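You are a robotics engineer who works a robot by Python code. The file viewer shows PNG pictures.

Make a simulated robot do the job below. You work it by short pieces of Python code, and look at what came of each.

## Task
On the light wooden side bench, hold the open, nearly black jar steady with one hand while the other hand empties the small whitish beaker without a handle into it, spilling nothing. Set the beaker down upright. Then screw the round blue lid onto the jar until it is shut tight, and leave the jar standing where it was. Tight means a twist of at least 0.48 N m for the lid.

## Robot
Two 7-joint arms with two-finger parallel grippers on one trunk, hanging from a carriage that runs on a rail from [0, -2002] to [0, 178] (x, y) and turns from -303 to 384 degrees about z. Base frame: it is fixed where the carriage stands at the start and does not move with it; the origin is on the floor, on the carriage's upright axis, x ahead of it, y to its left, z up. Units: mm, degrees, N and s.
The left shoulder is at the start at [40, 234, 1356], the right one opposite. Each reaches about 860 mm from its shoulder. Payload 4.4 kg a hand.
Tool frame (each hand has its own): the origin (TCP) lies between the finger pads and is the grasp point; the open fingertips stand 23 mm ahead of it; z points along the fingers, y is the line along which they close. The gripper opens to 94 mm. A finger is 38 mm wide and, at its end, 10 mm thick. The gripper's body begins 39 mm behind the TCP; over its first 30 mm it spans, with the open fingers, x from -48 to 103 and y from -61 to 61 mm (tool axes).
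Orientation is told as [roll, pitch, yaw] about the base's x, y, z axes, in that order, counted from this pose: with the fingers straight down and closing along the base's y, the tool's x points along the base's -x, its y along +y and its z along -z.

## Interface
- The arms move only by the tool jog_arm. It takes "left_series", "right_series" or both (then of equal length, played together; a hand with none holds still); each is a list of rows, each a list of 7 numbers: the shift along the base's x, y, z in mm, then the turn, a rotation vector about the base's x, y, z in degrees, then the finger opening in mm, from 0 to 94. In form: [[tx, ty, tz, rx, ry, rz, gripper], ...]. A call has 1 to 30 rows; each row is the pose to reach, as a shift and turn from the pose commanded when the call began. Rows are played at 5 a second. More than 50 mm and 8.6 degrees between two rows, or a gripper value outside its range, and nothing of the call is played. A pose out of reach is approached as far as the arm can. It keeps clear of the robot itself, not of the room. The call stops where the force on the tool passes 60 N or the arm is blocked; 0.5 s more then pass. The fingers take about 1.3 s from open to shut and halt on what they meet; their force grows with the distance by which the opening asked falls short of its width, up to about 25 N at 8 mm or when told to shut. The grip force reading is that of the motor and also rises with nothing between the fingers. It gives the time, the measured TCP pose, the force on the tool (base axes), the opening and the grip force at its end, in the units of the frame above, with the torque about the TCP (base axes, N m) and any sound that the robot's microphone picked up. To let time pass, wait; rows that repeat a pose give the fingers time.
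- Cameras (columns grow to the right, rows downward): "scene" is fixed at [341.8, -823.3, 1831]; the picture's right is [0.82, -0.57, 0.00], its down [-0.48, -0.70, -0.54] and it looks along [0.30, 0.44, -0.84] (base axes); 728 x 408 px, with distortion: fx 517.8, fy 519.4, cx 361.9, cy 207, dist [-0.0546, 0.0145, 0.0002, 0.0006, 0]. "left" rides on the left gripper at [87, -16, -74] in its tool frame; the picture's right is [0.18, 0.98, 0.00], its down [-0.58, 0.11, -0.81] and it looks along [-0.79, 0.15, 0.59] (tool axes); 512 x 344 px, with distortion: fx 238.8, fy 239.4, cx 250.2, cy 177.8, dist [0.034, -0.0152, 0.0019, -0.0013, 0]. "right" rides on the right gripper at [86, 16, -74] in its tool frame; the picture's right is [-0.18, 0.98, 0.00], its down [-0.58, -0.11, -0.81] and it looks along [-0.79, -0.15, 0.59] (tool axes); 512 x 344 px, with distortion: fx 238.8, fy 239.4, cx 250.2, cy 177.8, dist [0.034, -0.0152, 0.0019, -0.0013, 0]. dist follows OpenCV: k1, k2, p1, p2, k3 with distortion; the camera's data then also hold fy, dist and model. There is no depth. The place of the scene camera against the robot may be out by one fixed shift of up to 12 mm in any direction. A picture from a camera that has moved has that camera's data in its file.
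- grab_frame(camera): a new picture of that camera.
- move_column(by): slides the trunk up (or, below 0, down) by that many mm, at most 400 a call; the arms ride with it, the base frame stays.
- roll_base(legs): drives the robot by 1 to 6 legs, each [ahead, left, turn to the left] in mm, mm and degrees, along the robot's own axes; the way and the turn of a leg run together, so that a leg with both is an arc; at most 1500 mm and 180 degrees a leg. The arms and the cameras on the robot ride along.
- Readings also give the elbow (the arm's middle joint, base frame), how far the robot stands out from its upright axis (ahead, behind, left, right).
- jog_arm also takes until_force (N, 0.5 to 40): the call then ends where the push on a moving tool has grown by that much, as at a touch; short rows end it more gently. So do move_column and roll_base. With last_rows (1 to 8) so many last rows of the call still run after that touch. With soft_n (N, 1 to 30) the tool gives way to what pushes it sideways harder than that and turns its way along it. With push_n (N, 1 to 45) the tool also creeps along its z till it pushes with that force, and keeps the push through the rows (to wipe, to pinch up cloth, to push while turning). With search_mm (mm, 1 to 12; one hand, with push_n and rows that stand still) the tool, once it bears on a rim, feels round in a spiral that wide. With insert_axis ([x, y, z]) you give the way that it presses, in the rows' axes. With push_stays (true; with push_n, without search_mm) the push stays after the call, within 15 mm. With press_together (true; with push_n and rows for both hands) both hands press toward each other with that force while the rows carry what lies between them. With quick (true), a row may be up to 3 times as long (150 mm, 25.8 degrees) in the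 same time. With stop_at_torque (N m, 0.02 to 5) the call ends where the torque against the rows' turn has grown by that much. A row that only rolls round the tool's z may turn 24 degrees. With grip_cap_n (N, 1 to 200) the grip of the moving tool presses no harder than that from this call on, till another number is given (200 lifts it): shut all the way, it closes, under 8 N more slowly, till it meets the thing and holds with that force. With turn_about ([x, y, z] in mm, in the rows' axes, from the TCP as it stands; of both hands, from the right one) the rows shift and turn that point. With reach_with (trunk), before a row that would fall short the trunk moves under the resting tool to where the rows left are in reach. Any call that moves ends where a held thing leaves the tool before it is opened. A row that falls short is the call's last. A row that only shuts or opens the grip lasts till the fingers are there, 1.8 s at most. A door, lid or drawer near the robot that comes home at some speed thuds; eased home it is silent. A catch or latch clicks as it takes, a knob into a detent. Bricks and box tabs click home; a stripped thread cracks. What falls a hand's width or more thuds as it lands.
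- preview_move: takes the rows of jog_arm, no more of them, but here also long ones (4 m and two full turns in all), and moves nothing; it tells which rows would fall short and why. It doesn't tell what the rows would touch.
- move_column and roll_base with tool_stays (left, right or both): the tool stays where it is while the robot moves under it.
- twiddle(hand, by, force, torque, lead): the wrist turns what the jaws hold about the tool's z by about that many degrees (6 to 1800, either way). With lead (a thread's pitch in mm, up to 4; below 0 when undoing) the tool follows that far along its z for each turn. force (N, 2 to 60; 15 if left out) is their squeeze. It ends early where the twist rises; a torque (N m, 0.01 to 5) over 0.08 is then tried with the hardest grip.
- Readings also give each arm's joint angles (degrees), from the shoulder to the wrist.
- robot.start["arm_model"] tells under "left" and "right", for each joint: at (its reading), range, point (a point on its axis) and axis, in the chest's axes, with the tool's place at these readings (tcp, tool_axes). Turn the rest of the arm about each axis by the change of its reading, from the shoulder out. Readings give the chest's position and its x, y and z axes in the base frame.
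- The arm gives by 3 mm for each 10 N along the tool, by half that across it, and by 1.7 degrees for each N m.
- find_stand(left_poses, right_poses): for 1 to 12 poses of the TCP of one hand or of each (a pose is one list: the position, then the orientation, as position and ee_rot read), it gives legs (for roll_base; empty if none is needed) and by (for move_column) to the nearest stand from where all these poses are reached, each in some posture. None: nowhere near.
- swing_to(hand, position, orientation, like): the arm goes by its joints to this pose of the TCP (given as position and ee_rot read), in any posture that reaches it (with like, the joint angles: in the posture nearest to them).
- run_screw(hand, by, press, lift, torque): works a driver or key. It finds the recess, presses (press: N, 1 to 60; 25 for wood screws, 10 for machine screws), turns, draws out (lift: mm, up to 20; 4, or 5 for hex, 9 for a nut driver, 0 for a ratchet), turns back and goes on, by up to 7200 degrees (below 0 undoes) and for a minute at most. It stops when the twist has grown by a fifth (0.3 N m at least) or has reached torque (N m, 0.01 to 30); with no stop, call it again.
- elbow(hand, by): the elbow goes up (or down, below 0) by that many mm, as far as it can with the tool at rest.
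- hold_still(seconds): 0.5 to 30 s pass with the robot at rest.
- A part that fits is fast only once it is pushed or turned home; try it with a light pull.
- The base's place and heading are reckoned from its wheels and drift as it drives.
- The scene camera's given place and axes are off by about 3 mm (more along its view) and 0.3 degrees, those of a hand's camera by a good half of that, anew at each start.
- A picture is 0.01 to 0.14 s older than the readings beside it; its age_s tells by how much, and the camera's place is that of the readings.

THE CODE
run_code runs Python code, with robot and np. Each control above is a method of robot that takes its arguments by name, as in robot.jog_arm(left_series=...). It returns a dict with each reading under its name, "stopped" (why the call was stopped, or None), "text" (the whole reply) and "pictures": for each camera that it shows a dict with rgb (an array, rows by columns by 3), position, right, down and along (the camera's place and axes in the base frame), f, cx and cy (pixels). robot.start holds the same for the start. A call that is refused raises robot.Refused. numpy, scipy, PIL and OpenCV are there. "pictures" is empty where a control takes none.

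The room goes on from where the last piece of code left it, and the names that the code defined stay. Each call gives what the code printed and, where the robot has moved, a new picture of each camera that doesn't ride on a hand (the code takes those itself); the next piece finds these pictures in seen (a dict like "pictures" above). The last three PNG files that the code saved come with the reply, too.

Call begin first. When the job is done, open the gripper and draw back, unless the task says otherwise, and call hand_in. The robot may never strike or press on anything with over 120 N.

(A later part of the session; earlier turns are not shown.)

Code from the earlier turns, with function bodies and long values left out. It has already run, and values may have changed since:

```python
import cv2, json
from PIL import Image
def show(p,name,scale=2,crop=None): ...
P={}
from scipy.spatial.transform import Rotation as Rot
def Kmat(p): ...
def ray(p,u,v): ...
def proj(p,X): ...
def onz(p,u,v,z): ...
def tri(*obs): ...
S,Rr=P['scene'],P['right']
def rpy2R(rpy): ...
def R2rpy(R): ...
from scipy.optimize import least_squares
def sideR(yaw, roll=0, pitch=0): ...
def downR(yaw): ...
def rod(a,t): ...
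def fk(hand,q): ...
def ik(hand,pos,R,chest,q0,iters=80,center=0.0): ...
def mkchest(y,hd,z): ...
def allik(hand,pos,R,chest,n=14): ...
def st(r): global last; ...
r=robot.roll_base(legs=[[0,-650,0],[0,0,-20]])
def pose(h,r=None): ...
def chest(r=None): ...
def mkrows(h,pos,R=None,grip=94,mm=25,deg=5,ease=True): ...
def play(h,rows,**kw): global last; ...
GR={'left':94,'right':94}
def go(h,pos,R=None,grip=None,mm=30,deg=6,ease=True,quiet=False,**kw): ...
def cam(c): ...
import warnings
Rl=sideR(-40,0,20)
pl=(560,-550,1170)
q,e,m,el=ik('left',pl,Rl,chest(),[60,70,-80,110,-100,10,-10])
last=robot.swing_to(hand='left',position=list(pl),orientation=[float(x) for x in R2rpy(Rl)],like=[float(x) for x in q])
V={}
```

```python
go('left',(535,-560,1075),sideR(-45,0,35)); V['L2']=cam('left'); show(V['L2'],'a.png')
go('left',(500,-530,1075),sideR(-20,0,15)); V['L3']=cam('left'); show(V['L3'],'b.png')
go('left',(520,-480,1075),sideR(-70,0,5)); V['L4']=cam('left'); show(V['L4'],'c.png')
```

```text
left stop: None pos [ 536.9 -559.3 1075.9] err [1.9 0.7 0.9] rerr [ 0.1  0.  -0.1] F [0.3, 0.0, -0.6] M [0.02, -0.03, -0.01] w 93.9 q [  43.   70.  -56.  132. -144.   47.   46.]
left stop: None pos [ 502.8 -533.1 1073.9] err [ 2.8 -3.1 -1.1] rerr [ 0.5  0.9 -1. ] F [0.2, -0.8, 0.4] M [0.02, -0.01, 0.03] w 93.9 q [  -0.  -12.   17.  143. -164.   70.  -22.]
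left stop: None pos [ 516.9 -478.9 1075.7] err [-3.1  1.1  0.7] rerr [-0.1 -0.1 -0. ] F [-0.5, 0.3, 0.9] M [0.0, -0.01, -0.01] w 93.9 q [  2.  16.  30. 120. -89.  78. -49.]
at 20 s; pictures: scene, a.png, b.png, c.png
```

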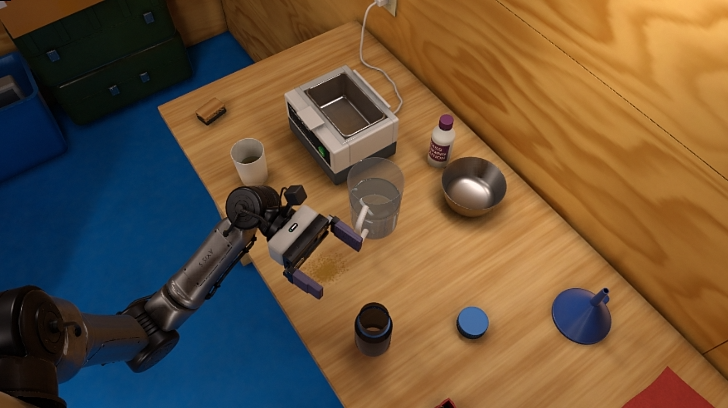

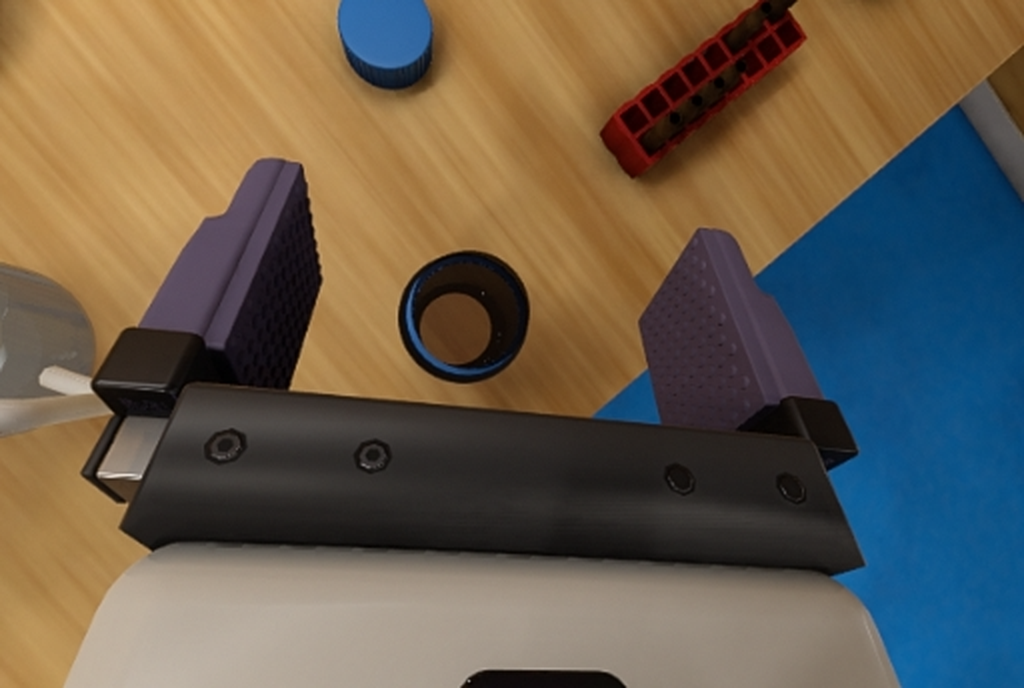

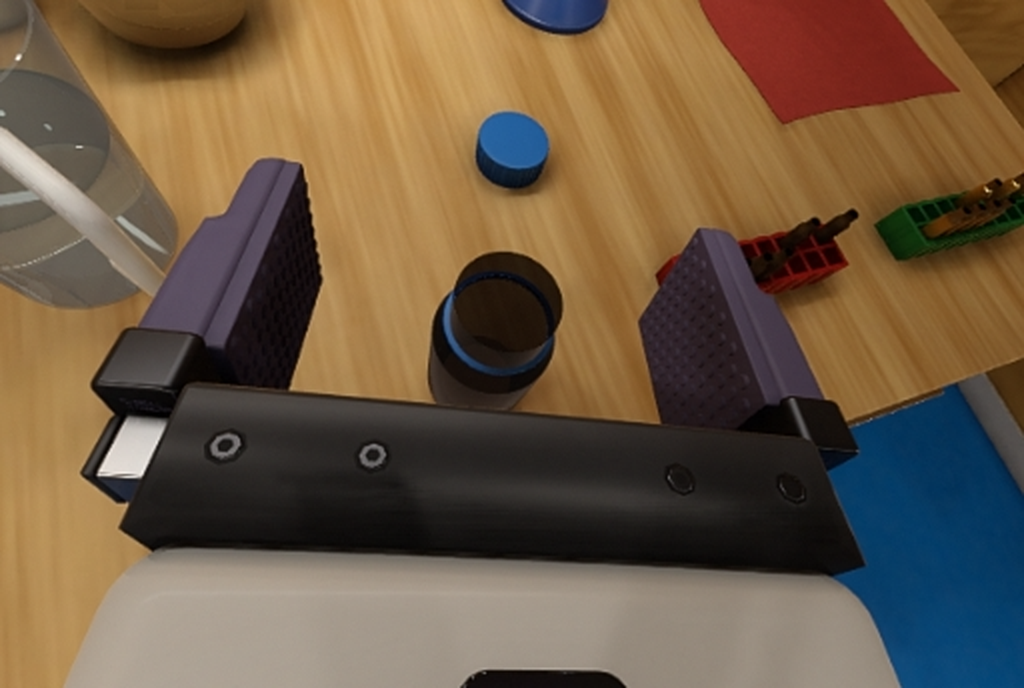

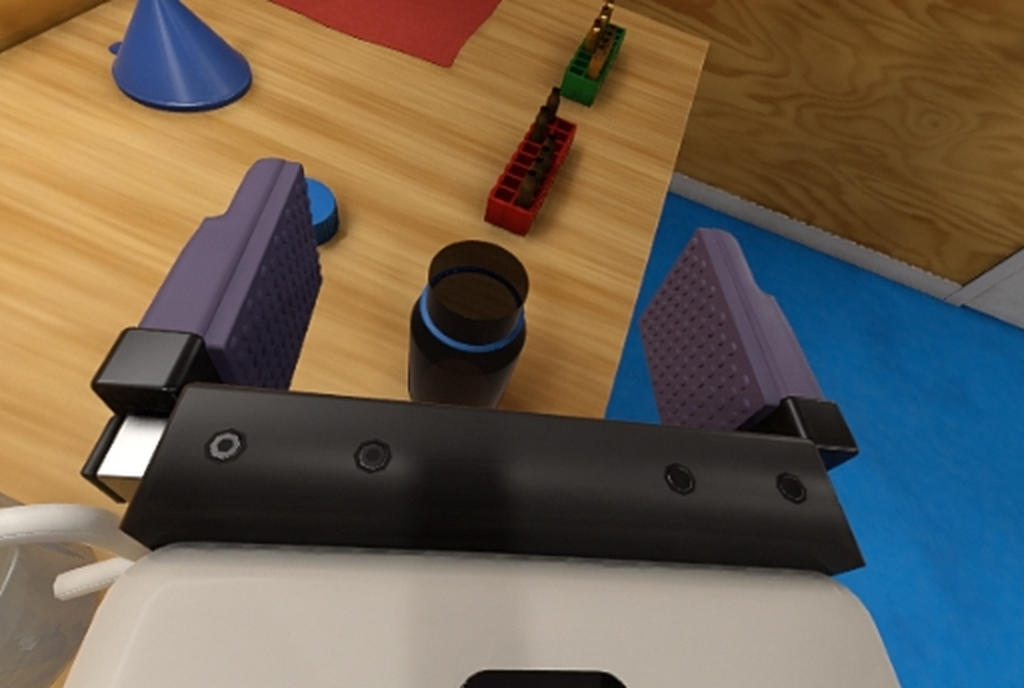

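```python
from scipy.ndimage import map_coordinates, gaussian_filter
def circ(c,n=72):
    a=np.arange(n)*2*np.pi/n; return np.stack([c[0]+c[3]*np.cos(a),c[1]+c[3]*np.sin(a),np.full(n,c[2])],1)
def overlay(p,curves,crop,scale,gamma=1.0):
    x0,y0,x1,y1=crop
    im=(255*(p['rgb']/255.)**gamma).astype(np.uint8)
    im=np.array(Image.fromarray(im).crop(crop).resize((int((x1-x0)*scale),int((y1-y0)*scale)),Image.BICUBIC))
    for i,C in enumerate(curves):
        uv=(proj(p,C)+0.5-[x0,y0])*scale-0.5
        for u in uv:
            if np.all(np.abs(u)<1e4): cv2.circle(im,(int(round(u[0])),int(round(u[1]))),1,[(0,255,0),(255,0,0),(255,255,0),(0,255,255),(255,0,255)][i%5],-1)
    return im
def around(p,X,half):
    u,v=proj(p,X)[0]; return (int(u-half),int(v-half),int(u-half)+2*half,int(v-half)+2*half)
def mont(ims,name): Image.fromarray(np.hstack(ims)).save(name)
print(tri((V['L3'],254.5,148.5),(V['L4'],239.5,137),(V['L2'],234,156)))
print(tri((V['L3'],256.5,70),(V['L1'],215.5,116),(V['L2'],192,14)))
J=np.array([540,-572,972,24.])
mont([overlay(V[k],[],around(V[k],[540,-572,960],45),6,0.55) for k in('L2','L3','L4')],'a.png')
for k in('L2','L3','L4'): print(around(V[k],[540,-572,960],45))
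st(last)
```

```text
(array([ 546.9, -567.2,  985.9]), [1.0, 0.4, 1.3])
(array([ 720.5, -650.1,  884.2]), [0.5, 0.6, 1.1])
(196, 116, 286, 206)
(210, 119, 300, 209)
(198, 107, 288, 197)
stopped: None t 20.2
  left [516.9, -478.9, 1075.7] [-1.3, 85.1, 108.7] F [-0.5, 0.3, 0.9] M [0.0, -0.01, -0.01] w 93.9 g 0.0 q [1.6, 16.1, 29.6, 120.1, -89.1, 78.4, -49.3] el [190.6, -341.1, 911.0]
  right [187.3, -1190.8, 1248.6] [0.0, 0.1, -19.5] F [-0.3, -1.0, 0.0] M [0.0, -0.01, 0.03] w 94.0 g 0.1 q [67.2, 83.6, -39.4, 119.7, -77.6, 115.3, -142.2] el [-99.4, -1251.8, 1266.0]
at 20 s; pictures: a.png
```

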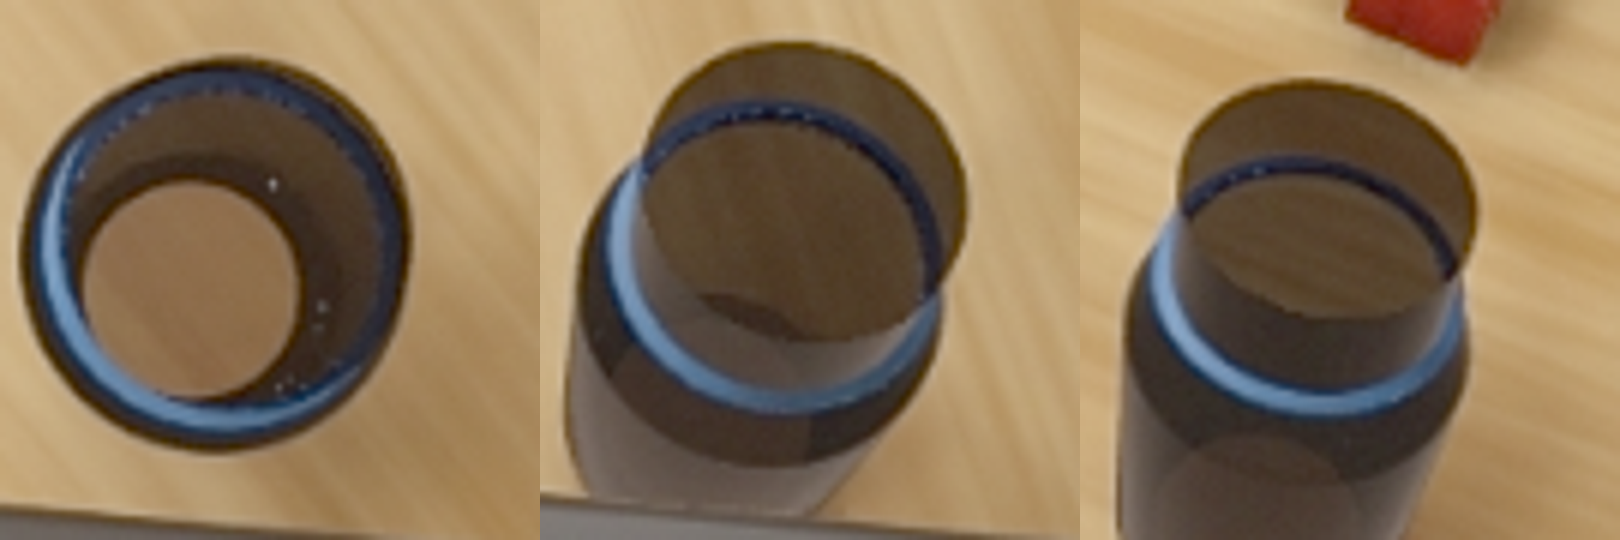

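```python
def edgepts(p,c,search=2.5,n=72,chan=None,gamma=0.5,minmag=0.0):
    im=(p['rgb']/255.)**gamma
    im=np.stack([gaussian_filter(im[...,k],0.6) for k in range(3)],-1)
    uv=proj(p,circ(c,n)); t=np.roll(uv,-1,0)-np.roll(uv,1,0); nn=np.stack([t[:,1],-t[:,0]],1); nn/=np.linalg.norm(nn,axis=1)[:,None]
    s=np.arange(-search,search+.01,.1); out=[]
    for i in range(n):
        pts=uv[i]+s[:,None]*nn[i]
        if pts.min()<1 or pts[:,0].max()>im.shape[1]-2 or pts[:,1].max()>im.shape[0]-2: continue
        v=np.stack([map_coordinates(im[...,k],[pts[:,1],pts[:,0]],order=3,prefilter=False) for k in range(3)],1)
        g=np.linalg.norm(np.gradient(v,axis=0),axis=1)*10; j=g.argmax()
        if 0<j<len(s)-1 and g[j]>minmag: out.append((i,pts[j],nn[i],g[j]))
    return out
def fitcirc(views,c0,search=(3,2,1.5),fix={},**kw):
    c=np.array(c0,float)
    for k,v in fix.items(): c[k]=v
    free=[i for i in range(4) if i not in fix]
    for sr in search:
        E=[edgepts(p,c,sr,**kw) for p in views]
        def res(x):
            cc=c.copy();cc[free]=x; o=[]
            for p,e in zip(views,E):
                uv=proj(p,circ(cc)); o+= [(uv[i]-q)@n for i,q,n,g in e]
            return np.array(o)
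        s=least_squares(res,c[free],loss='cauchy',f_scale=0.5); c[free]=s.x
    return c,round(float(np.median(np.abs(s.fun))),2),len(s.fun)
np.set_printoptions(precision=2)
J,a,b=fitcirc([V['L3'],V['L4']],[547,-567,986,22.5],minmag=.01); print(J,a,b)
for k in('L3','L4'): print(k,fitcirc([V[k]],J,fix={2:J[2]},minmag=.01))
Ld,a,b=fitcirc([V['L1'],V['L2'],V['L3']],[720.5,-650,884,26],minmag=.02); print(Ld,a,b)
cs=[circ(J),circ([J[0],J[1],J[2]-21,25.5]),circ([J[0],J[1],J[2]-38,31.5]),circ([J[0],J[1],860,31.5])]
mont([overlay(V[k],cs,around(V[k],[545,-568,960],45),6,0.55) for k in('L2','L3','L4')],'a.png')
cs=[circ(Ld),circ([Ld[0],Ld[1],Ld[2]-24,Ld[3]])]
mont([overlay(V[k],cs,around(V[k],Ld[:3],30),9,0.7) for k in('L1','L2','L3')],'b.png')
```

```text
[ 546.63 -568.21  982.62   25.76] 0.11 139
L3 (array([ 546.48, -568.13,  982.62,   25.77]), 0.1, 72)
L4 (array([ 546.83, -568.34,  982.62,   25.72]), 0.1, 67)
[ 721.99 -651.41  883.6    28.26] 0.2 187
at 20 s; pictures: a.png, b.png
```

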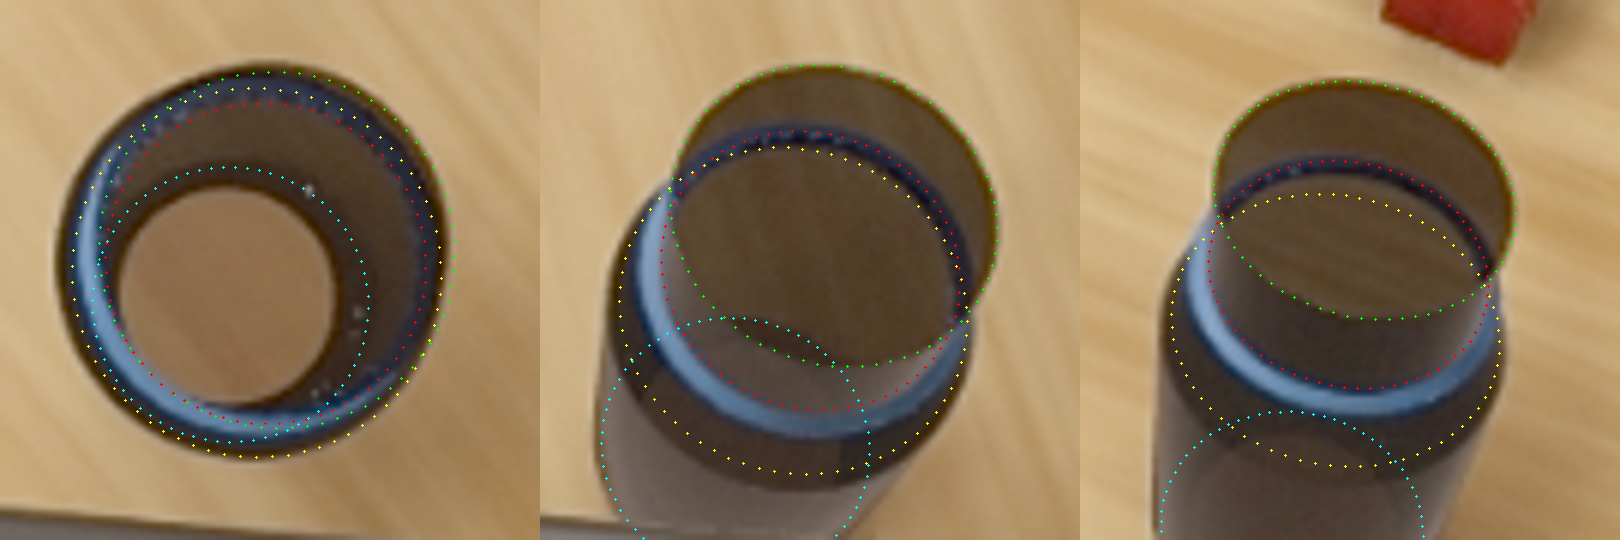

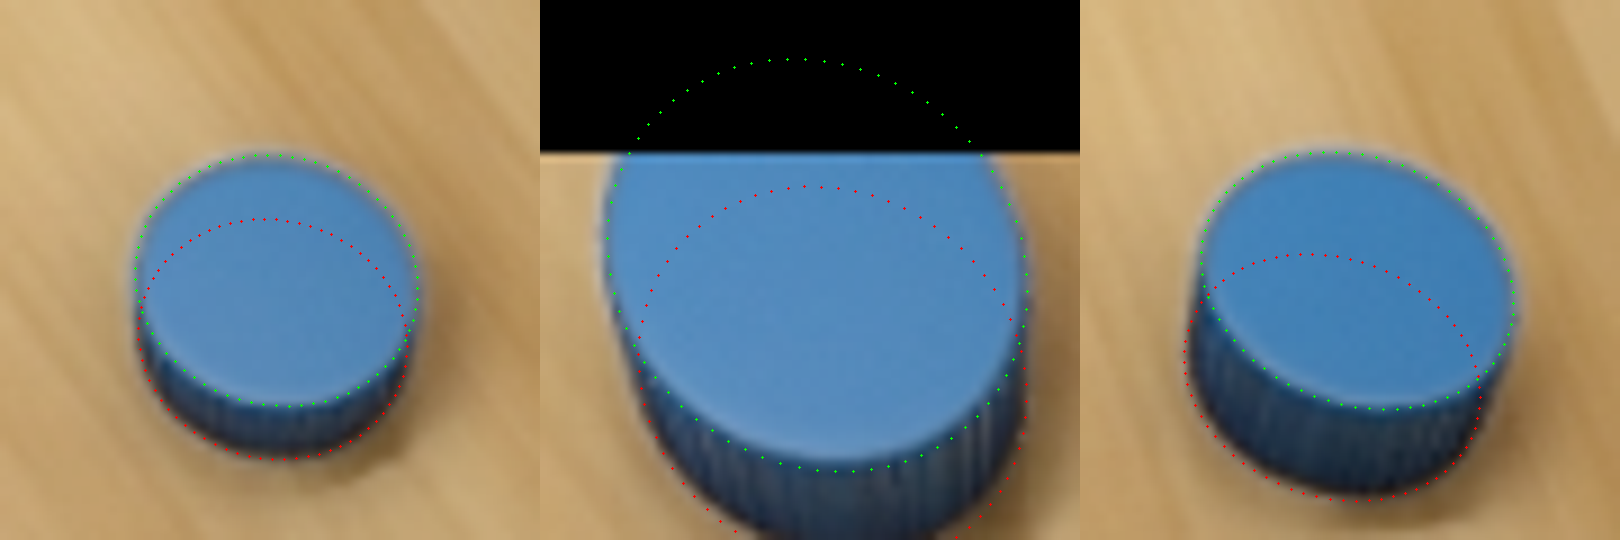

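```python
go('left',(520,-300,1110),sideR(-30,0,10))
go('left',(525,-110,1075),sideR(10,0,33)); V['B1']=cam('left'); show(V['B1'],'a.png')
go('left',(470,-130,1040),sideR(25,0,8)); V['B2']=cam('left'); show(V['B2'],'b.png')
st(last)
```

```text
left stop: None pos [ 521.  -298.8 1110.3] err [1.  1.2 0.3] rerr [-0.05  0.26  0.12] F [-0.1, 0.6, 0.2] M [-0.04, 0.0, 0.01] w 93.9 q [  -5.   19.   52.  127. -108.   70.  -31.]
left stop: None pos [ 526.  -110.9 1074.2] err [ 1.  -0.9 -0.8] rerr [ 0.  -0.  -0.2] F [-0.7, -0.3, -0.1] M [-0.03, 0.01, -0.02] w 93.9 q [  -6.   29.   60.  116. -141.   79.   -8.]
left stop: None pos [ 469.4 -131.  1041.2] err [-0.6 -1.   1.2] rerr [-0.18  0.02 -0.09] F [-0.1, -0.5, 0.5] M [-0.04, 0.01, -0.02] w 93.9 q [  -7.    5.   63.  126. -152.   46.  -14.]
stopped: None t 28.0
  left [469.4, -131.0, 1041.2] [1.1, 81.9, -154.0] F [-0.1, -0.5, 0.5] M [-0.04, 0.01, -0.02] w 93.9 g 0.0 q [-7.1, 4.9, 63.3, 125.5, -152.1, 45.7, -13.8] el [106.3, -374.3, 894.6]
  right [187.5, -1190.6, 1248.5] [0.0, 0.1, -19.5] F [-0.7, 0.8, -0.4] M [0.01, 0.03, -0.05] w 94.0 g 0.1 q [67.3, 83.6, -39.4, 119.7, -77.6, 115.4, -142.2] el [-101.0, -1253.3, 1263.8]
at 28 s; pictures: scene, a.png, b.png
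```

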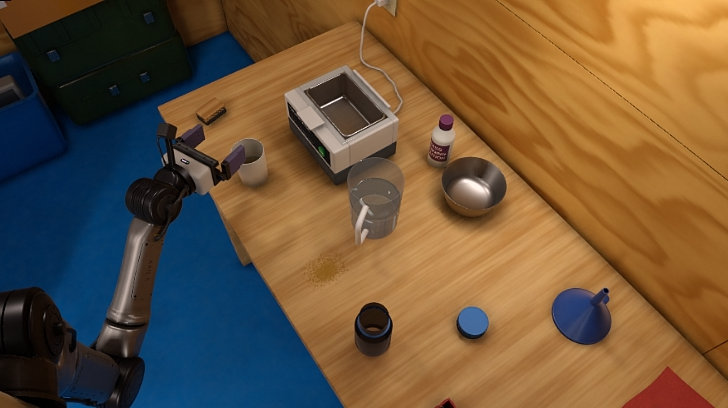

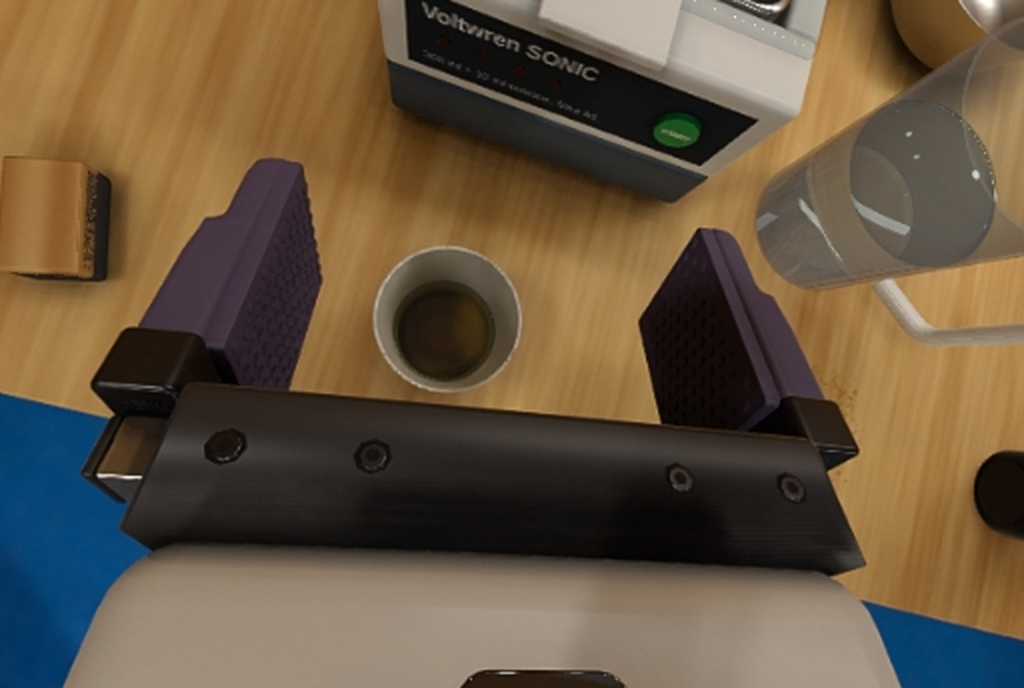

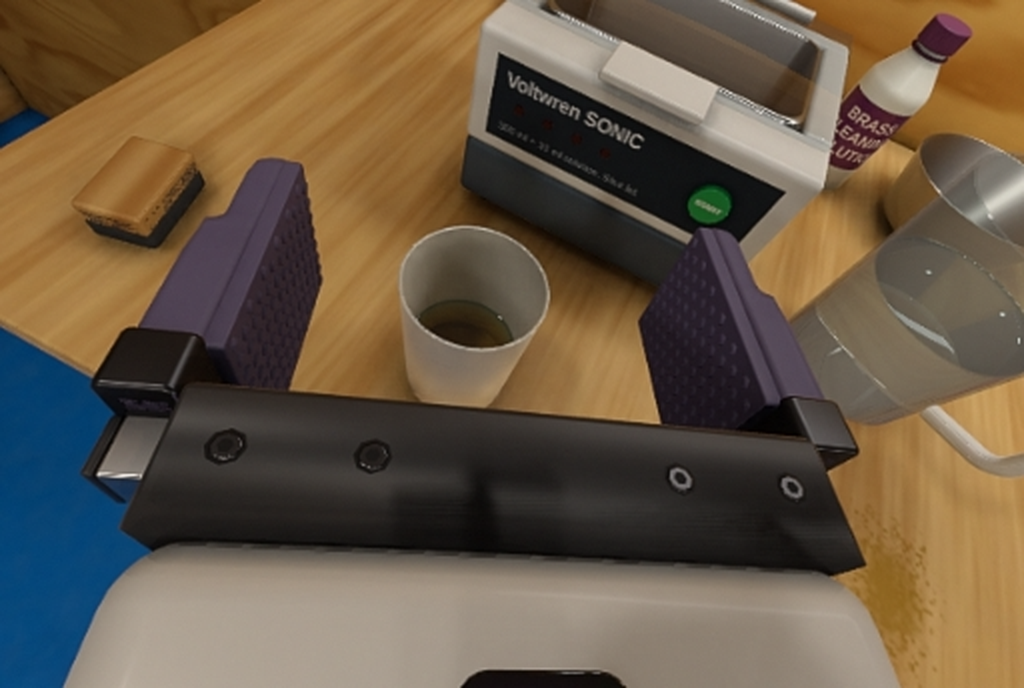

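```python
X,_=tri((V['B1'],223.7,159),(V['B2'],237,144));print(X,_)
B,a,b=fitcirc([V['B1'],V['B2']],[*X,36],minmag=.02); print(B,a,b)
Lq,a,b=fitcirc([V['B1']],[B[0],B[1],905,31],fix={0:B[0],1:B[1],2:905},minmag=.01); print(Lq,a,b)
cs=[circ(B),circ([B[0],B[1],905,30.5]),circ([B[0],B[1],860,29.5])]
mont([overlay(V[k],cs,around(V[k],[B[0],B[1],930],55),7,0.6) for k in('B1','B2')],'a.png')
```

```text
[ 540.56 -101.21  951.48] [0.3, 0.3]
[ 538.86 -100.95  958.5    34.58] 0.35 137
[ 538.86 -100.95  905.     30.15] 0.35 66
at 28 s; pictures: a.png
```

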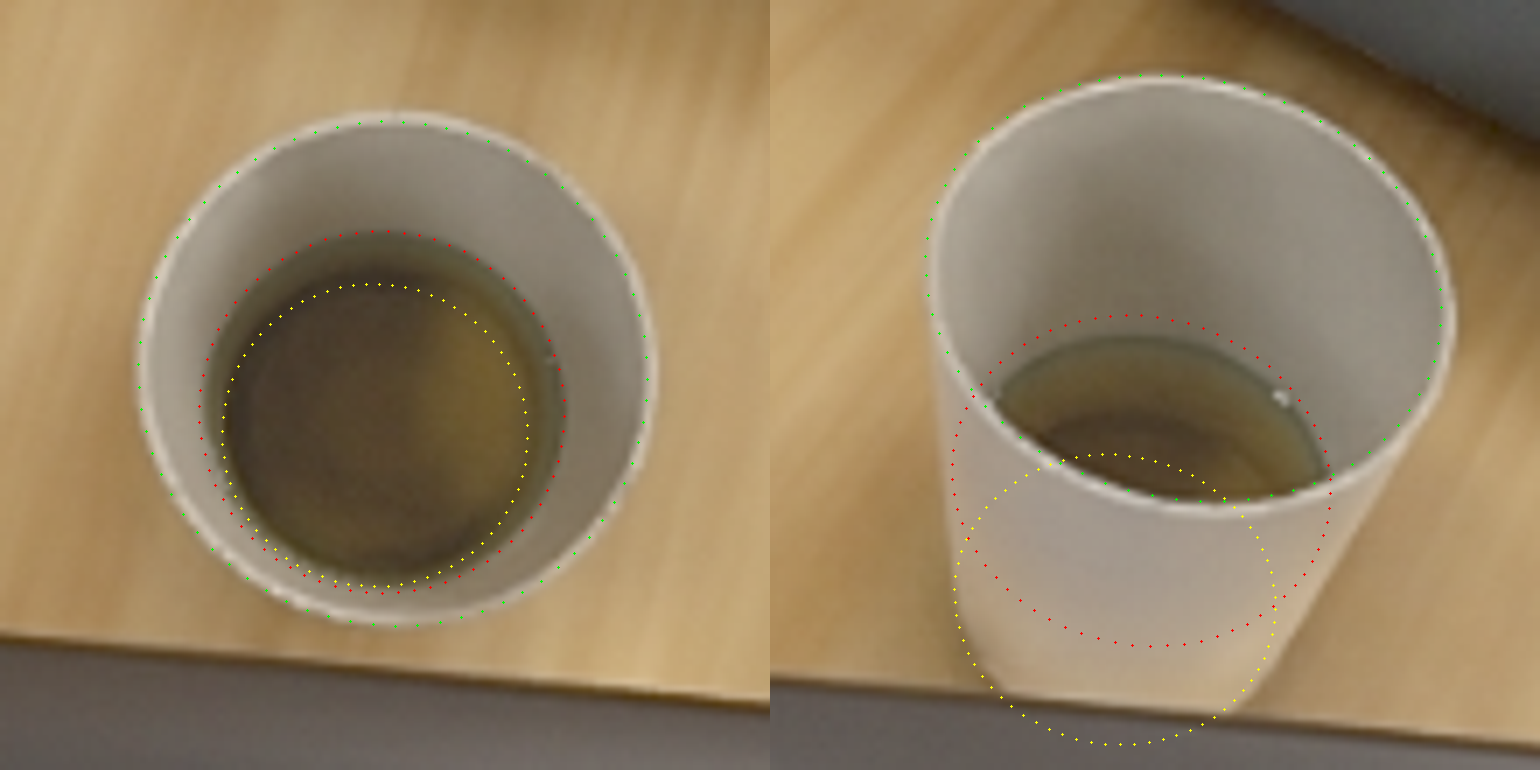

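```python
def ridgepts(p,c,search=2.5,n=72,**kw):
    im=gaussian_filter(p['rgb'][...,2]/255.,0.5)
    uv=proj(p,circ(c,n)); t=np.roll(uv,-1,0)-np.roll(uv,1,0); nn=np.stack([t[:,1],-t[:,0]],1); nn/=np.linalg.norm(nn,axis=1)[:,None]
    s=np.arange(-search,search+.01,.1); out=[]
    for i in range(n):
        pts=uv[i]+s[:,None]*nn[i]
        if pts.min()<3 or pts[:,0].max()>im.shape[1]-4 or pts[:,1].max()>im.shape[0]-4: continue
        f=lambda q: map_coordinates(im,[q[:,1],q[:,0]],order=3,prefilter=False)
        g=f(pts)-np.maximum(f(pts+1.5*nn[i]),f(pts-1.5*nn[i])); j=g.argmax()
        if 0<j<len(s)-1 and g[j]>0.01: out.append((i,pts[j],nn[i],g[j]))
    return out
def fitridge(views,c0,**kw):
    global edgepts
    e=edgepts; edgepts=ridgepts
    try: return fitcirc(views,c0,**kw)
    finally: edgepts=e
B,a,b=fitridge([V['B1'],V['B2']],B); print(B,a,b)
for k in('B1','B2'): print(fitridge([V[k]],B,fix={2:B[2]}))
cs=[circ(B),circ([B[0],B[1],896,30.5]),circ([B[0],B[1],860,29.5])]
mont([overlay(V[k],cs,around(V[k],[B[0],B[1],930],55),7,0.6) for k in('B1','B2')],'a.png')
for yaw in (35,45):
  u=np.array([np.cos(np.radians(yaw)),np.sin(np.radians(yaw)),0])
  for pos in (np.r_[J[:2],1080]-u*70,np.r_[J[:2],915]-u*90,np.r_[J[:2],915]):
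    print(yaw,pos)
    for o in allik('right',pos,sideR(yaw),chest()): print('   ',np.round(o[0]),round(o[1]),np.round(o[2]))
```

```text
[ 540.26 -101.78  954.96   35.04] 0.2 144
(array([ 540.29, -101.76,  954.96,   34.93]), 0.2, 72)
(array([ 540.23, -101.7 ,  954.96,   35.19]), 0.12, 72)
35 [ 489.28 -608.36 1080.  ]
    [ 60.   8. -90. 106. -26. -42. -95.] 31 [  257. -1013.  1076.]
    [ 65.   8. -95. 106. 152.  45.  92.] 12 [  271. -1016.  1102.]
    [  10.  -17.  -39.  106. -158.   38.  -24.] 6 [  85. -792.  923.]
    [  7. -21. -35. 106.  25. -40. 147.] 2 [  73. -762.  928.]
35 [ 472.9  -619.84  915.  ]
    [ 30.   8. -76.  89. -61. -19. -88.] 31 [ 138. -968.  945.]
    [   5.   -8.  -41.   89. -123.   15.  -58.] 15 [  38. -836.  901.]
35 [ 546.63 -568.21  915.  ]
    [ 36.  -5. -76.  68. -76. -16. -70.] 18 [ 193. -896.  971.]
    [ 29.  -8. -65.  68. 103.   8. 100.] 15 [ 166. -872.  952.]
    [  21.  -13.  -50.   68. -107.    4.  -66.] 10 [ 133. -828.  937.]
    [ 20. -14. -49.  68.  75.  -5. 111.] 9 [ 131. -824.  936.]
45 [ 497.13 -617.71 1080.  ]
    [ 62.  11. -90. 103. -26. -27. -92.] 34 [  256. -1034.  1090.]
    [  22.   -7.  -44.  103. -142.   35.  -21.] 16 [ 129. -874.  930.]
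    [ 14. -15. -35. 103.  41. -43. 144.] 8 [ 106. -813.  926.]
45 [ 482.99 -631.85  915.  ]
    [ 29.   8. -68.  86. -63.  -1. -87.] 31 [ 131. -970.  942.]
    [ 24.   6. -62.  86. -97.   5. -58.] 29 [ 113. -951.  929.]
    [ 18.   2. -52.  86.  82. -14. 114.] 25 [  88. -915.  914.]
45 [ 546.63 -568.21  915.  ]
    [ 46.  -3. -89.  66. -95. -16. -35.] 20 [ 232. -924. 1010.]
    [ 46.  -3. -88.  66.  84.  16. 145.] 20 [ 231. -923. 1008.]
    [ 28.  -9. -58.  66. -63.   9. -98.] 14 [ 165. -868.  951.]
    [ 26. -10. -53.  66. 105. -12.  90.] 13 [ 155. -854.  946.]
at 28 s; pictures: a.png
```

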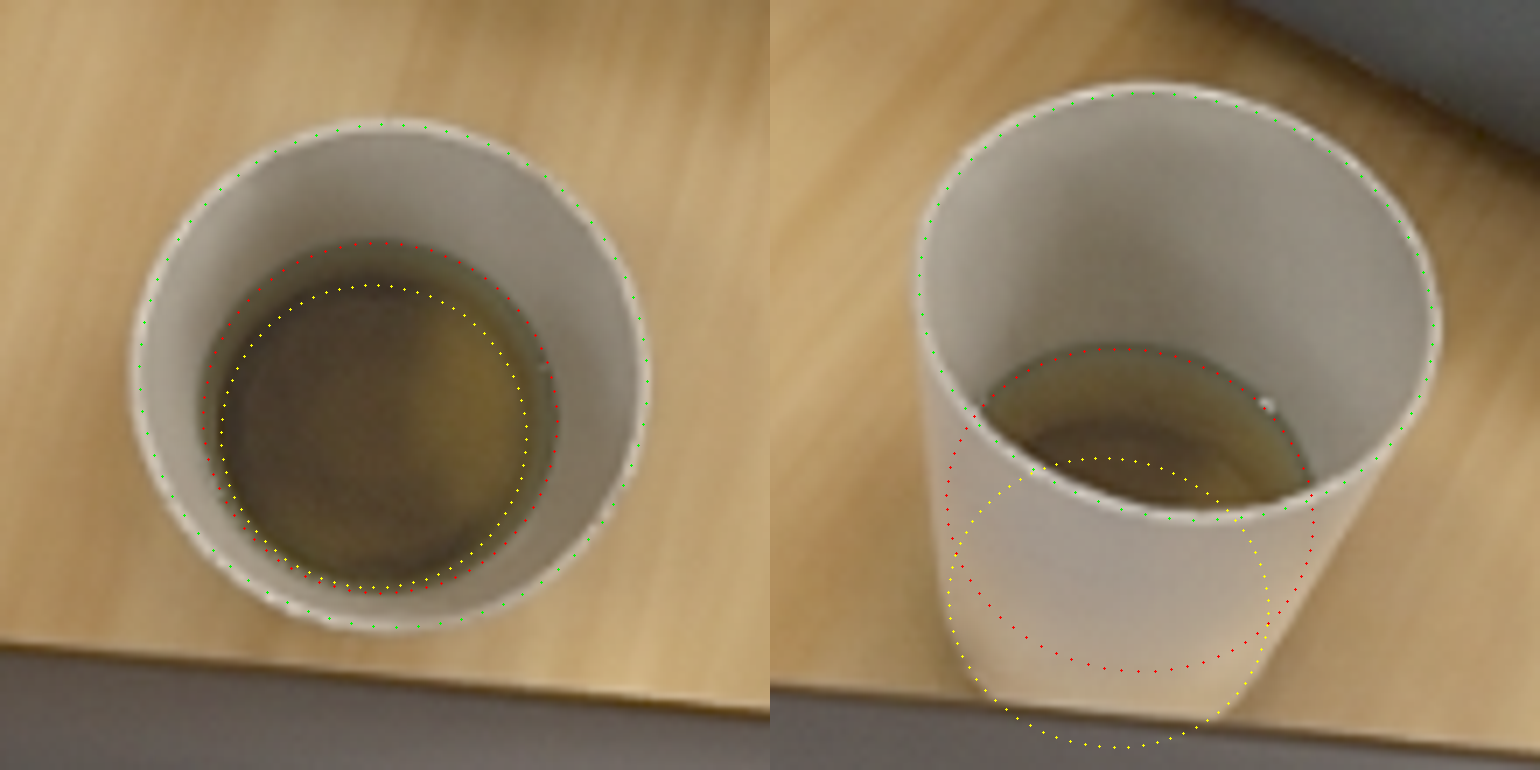

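```python
Rr_=sideR(45,0,5); pr=(490,-625,1120)
q,e,m,el=ik('right',pr,Rr_,chest(),[62,11,-90,103,-26,-27,-92]); print(q,e,m,el)
last=robot.swing_to(hand='right',position=list(pr),orientation=[float(x) for x in R2rpy(Rr_)],like=[float(x) for x in q]); st(last)
V['R1']=cam('right'); show(V['R1'],'a.png')
```

```text
[ 73.43  12.77 -94.58 108.98 -12.43 -32.91 -93.36] 0.0005157822162460788 35.016145647035415 [  278.59 -1050.53  1157.21]
stopped: None t 32.0
  left [469.1, -130.7, 1041.2] [1.2, 81.9, -153.9] F [-0.6, 0.2, 0.6] M [-0.02, -0.01, 0.03] w 93.9 g 0.1 q [-6.9, 4.8, 63.5, 125.5, -151.9, 45.8, -14.3] el [105.0, -376.2, 896.9]
  right [489.8, -625.5, 1119.1] [2.2, 85.0, -132.7] F [-0.6, -0.1, -1.0] M [0.0, 0.0, 0.03] w 94.0 g 0.0 q [73.0, 12.8, -94.3, 108.9, -12.3, -32.6, -94.1] el [276.1, -1051.5, 1152.2]
at 32 s; pictures: scene, a.png
```

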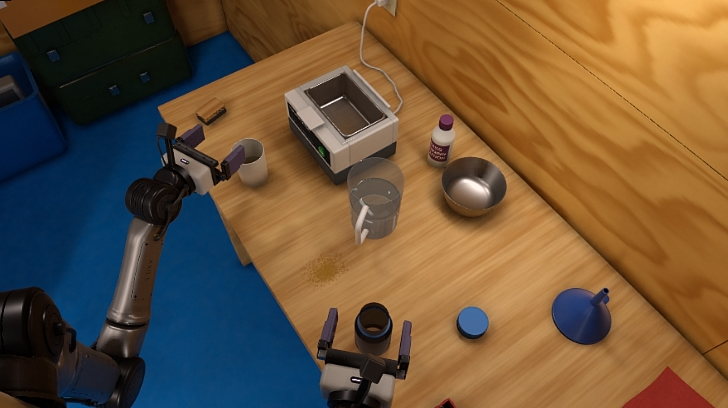

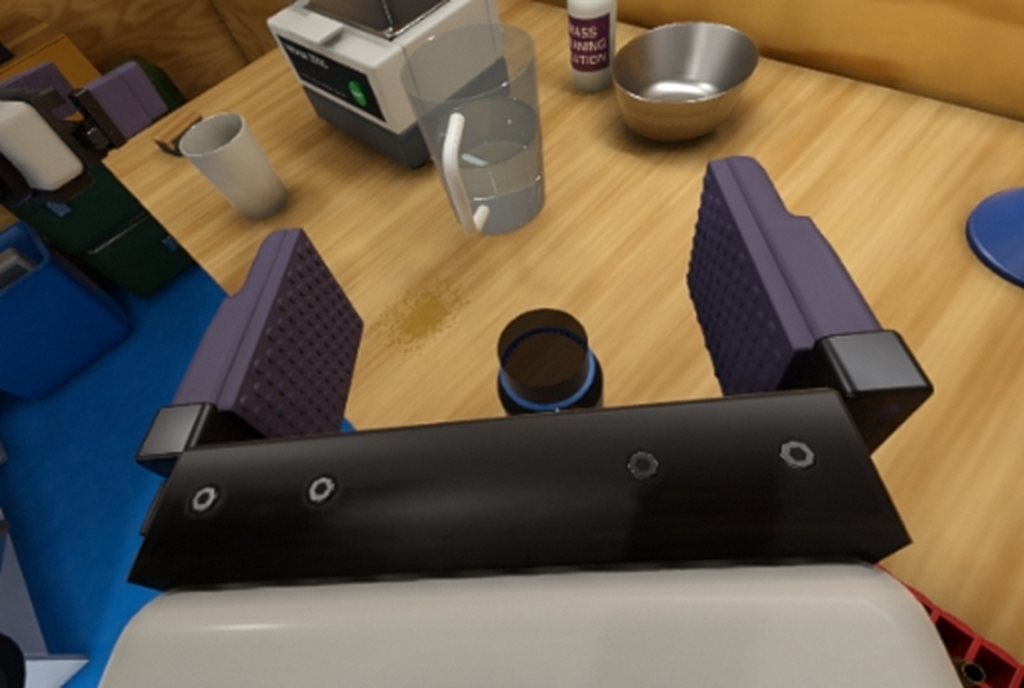

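```python
for uv in [(215,173.7),(196.5,136),(209.5,155)]:
    o,d=ray(S,*uv)
    print([o+d*(y-o[1])/d[1]-[355.4,-450.4,1337.6] for y in(-465,-450)])
print(fitcirc([V['R1']],J,fix={2:J[2]},minmag=.01))
u45=np.array([.7071,.7071,0])
go('right',np.r_[J[:2],1010]-u45*85,sideR(45,0,3)); V['R2']=cam('right'); show(V['R2'],'a.png')
print(fitcirc([V['R2']],J,fix={2:J[2]},minmag=.01))
print(fitcirc([V['R2'],V['R1']],J,minmag=.01))
```

```text
[array([ 41.01, -14.6 ,  45.54]), array([43.29,  0.4 , 26.79])]
[array([ 37.97, -14.6 , 109.68]), array([40.13,  0.4 , 93.61])]
[array([ 42.88, -14.6 ,  76.48]), array([45.25,  0.4 , 59.03])]
(array([ 546.19, -569.41,  982.62,   25.75]), 0.1, 68)
right stop: None pos [ 488.2 -627.4 1009.4] err [ 1.68  0.92 -0.6 ] rerr [-0.2   0.22 -0.1 ] F [-0.1, -0.3, -0.4] M [-0.01, 0.0, 0.0] w 94.0 q [ 54.  13. -90.  99. -32. -23. -92.]
(array([ 548.89, -568.47,  982.62,   26.08]), 0.09, 67)
(array([ 545.66, -572.14,  986.37,   25.3 ]), 0.3, 134)
at 34 s; pictures: scene, a.png
```

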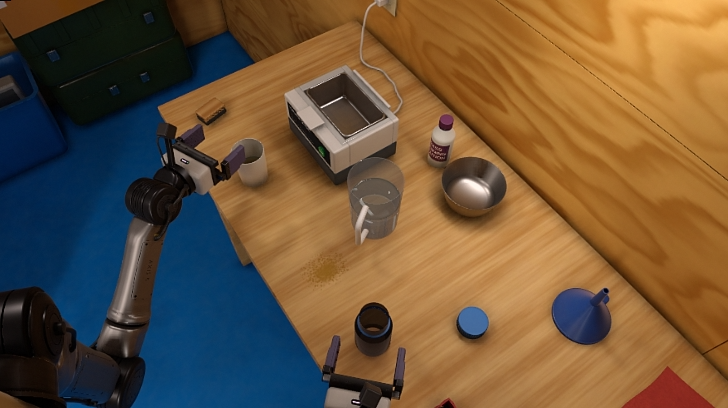

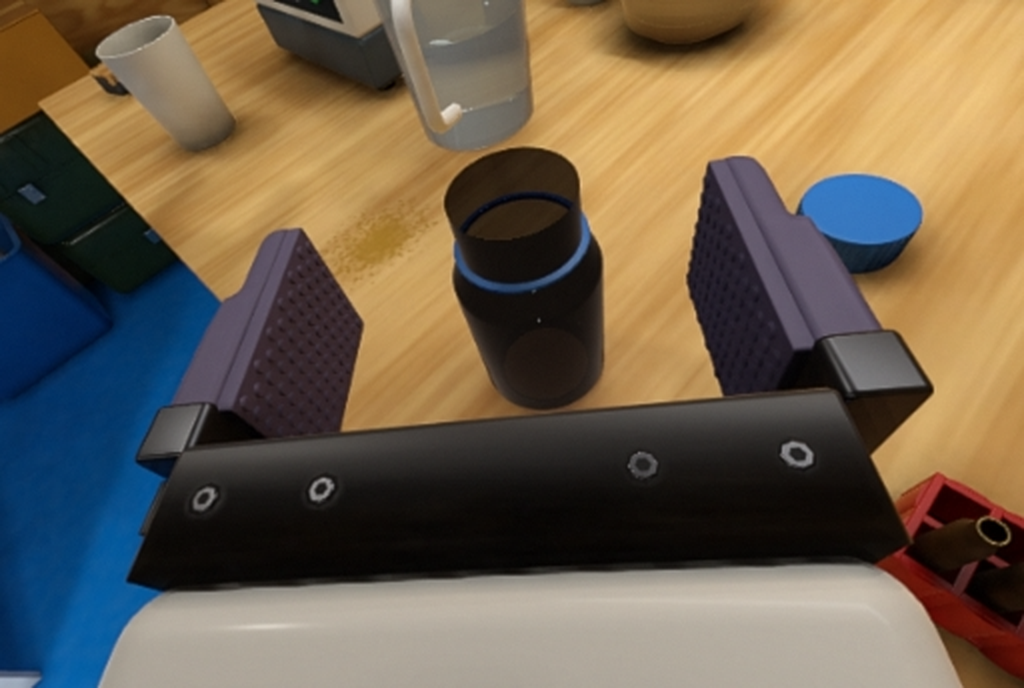

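```python
Jc=np.array([547.3,-568.6])
go('right',np.r_[Jc,950]-u45*80,sideR(45,0,0))
go('right',np.r_[Jc,920]-u45*80,sideR(45,0,0),until_force=6,ease=False,mm=5); V['R3']=cam('right')
c,a,b=fitcirc([V['R3']],[*Jc,J[2],J[3]],fix={3:J[3]},minmag=.01);print(c,a,b)
cs=[circ([*Jc,J[2],J[3]]),circ([*Jc,944,34.5]),circ([*Jc,860,34.5])]
mont([overlay(V['R3'],cs,(130,0,400,230),4,0.7)],'a.png')
```

```text
right stop: None pos [ 490.4 -623.8  950.3] err [-0.33  1.37  0.3 ] rerr [0.29 0.08 0.2 ] F [-0.5, 0.4, -0.7] M [-0.02, 0.05, 0.01] w 94.0 q [ 38.  10. -77.  90. -52.  -9. -89.]
right stop: None pos [ 489.9 -626.6  920.1] err [-0.83 -1.43  0.1 ] rerr [ 0.07 -0.29 -0.4 ] F [0.4, 0.5, 0.1] M [-0.02, 0.01, -0.02] w 94.0 q [ 30.   7. -69.  85. -59.  -1. -91.]
[ 547.3  -568.6   982.62   25.76] nan 0
at 37 s; pictures: scene, a.png
```

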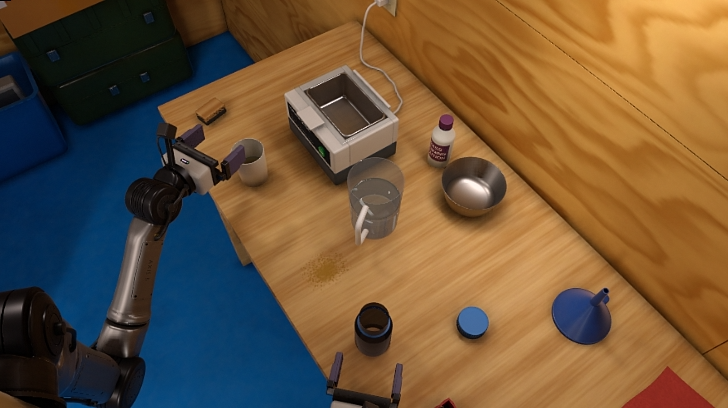

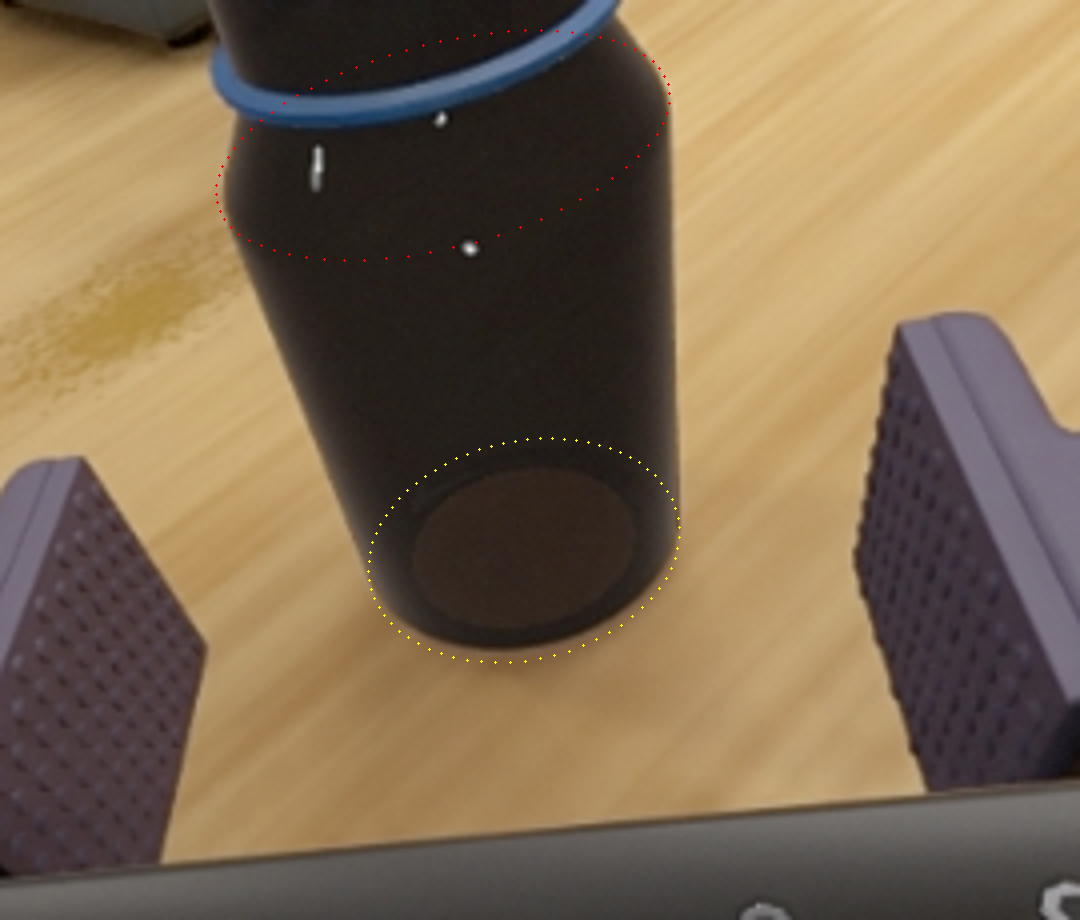

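```python
go('right',np.r_[Jc,919]-u45*5,sideR(45,0,0),until_force=4,ease=False,mm=5); V['R4']=cam('right')
cs=[circ([*Jc,944,34]),circ([*Jc,862,34])]
mont([overlay(V['R4'],cs,(0,0,512,344),2,0.7)],'a.png')
def uvec(yaw): return np.array([np.cos(np.radians(yaw)),np.sin(np.radians(yaw)),0])
# continuous IK check for pick and pour
for yaw in (0,10,20):
    print(yaw)
    for o in allik('left',np.r_[B[:2],918],sideR(yaw),chest()): print('   ',np.round(o[0]),round(o[1]),np.round(o[2]))
st(last)
```

```text
right stop: None pos [ 544.  -572.   920.9] err [0.24 0.14 1.9 ] rerr [0.04 0.09 0.2 ] F [0.1, -0.3, -1.0] M [-0.01, -0.01, 0.03] w 94.0 q [ 30.  -7. -61.  68. -62.   7. -96.]
0
    [-19.  23.  47.  87. -61.  25. -89.] 46 [  88. -251.  943.]
    [  2.  87. -70.  87. -70. -69.  -7.] 46 [ 251.  -93. 1219.]
    [  7.  10.  74.  87.  81. -56.  99.] 33 [ 193. -371.  905.]
    [-47.  61.  12.  87.  82.  38. 169.] 3 [ 125.  -93. 1125.]
10
    [-21.  24.  42.  91. -56.   8. -92.] 45 [  77. -247.  946.]
    [ -2.  87. -64.  91. -59. -71. -16.] 44 [ 250.  -94. 1216.]
    [-11.  15.  53.  91.  94. -22. 106.] 38 [ 107. -309.  915.]
    [ -7.  12.  58.  91. -92.  28. -74.] 35 [ 126. -334.  906.]
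    [-35.  40.  27.  91. -99. -17. -30.] 31 [  72. -159. 1021.]
    [ 18.   4.  85.  91.  68. -58.  97.] 27 [ 247. -428.  914.]
    [-36.  42.  25.  91.  84.  20. 148.] 24 [  75. -151. 1031.]
20
    [ -1.  85. -62.  94. -48. -75. -24.] 40 [ 252.  -95. 1209.]
    [-31.  36.  27.  94. -73. -23. -61.] 35 [  72. -179. 1000.]
    [  -7.   11.   55.   94. -108.   16.  -59.] 34 [ 119. -343.  903.]
    [  7.   3.  70.  94.  70. -33. 107.] 26 [ 184. -412.  898.]
    [-17.  84. -44.  94. 131.  73. 154.] 18 [ 242.  -93. 1204.]
    [163.  96. 136.  94. -49. -73. -25.] 7 [ 243.  -93. 1204.]
stopped: None t 40.1
  left [469.3, -130.6, 1041.3] [1.1, 81.9, -154.0] F [0.0, -0.4, 0.1] M [0.01, -0.02, -0.01] w 93.9 g 0.1 q [-6.9, 4.8, 63.5, 125.5, -151.9, 45.8, -14.3] el [105.0, -376.2, 896.9]
  right [544.0, -572.0, 920.9] [-67.7, 89.9, 157.5] F [0.1, -0.3, -1.0] M [-0.01, -0.01, 0.03] w 94.0 g 0.1 q [29.6, -6.8, -60.6, 68.2, -62.0, 6.7, -95.6] el [170.0, -880.2, 951.0]
at 40 s; pictures: scene, a.png
```

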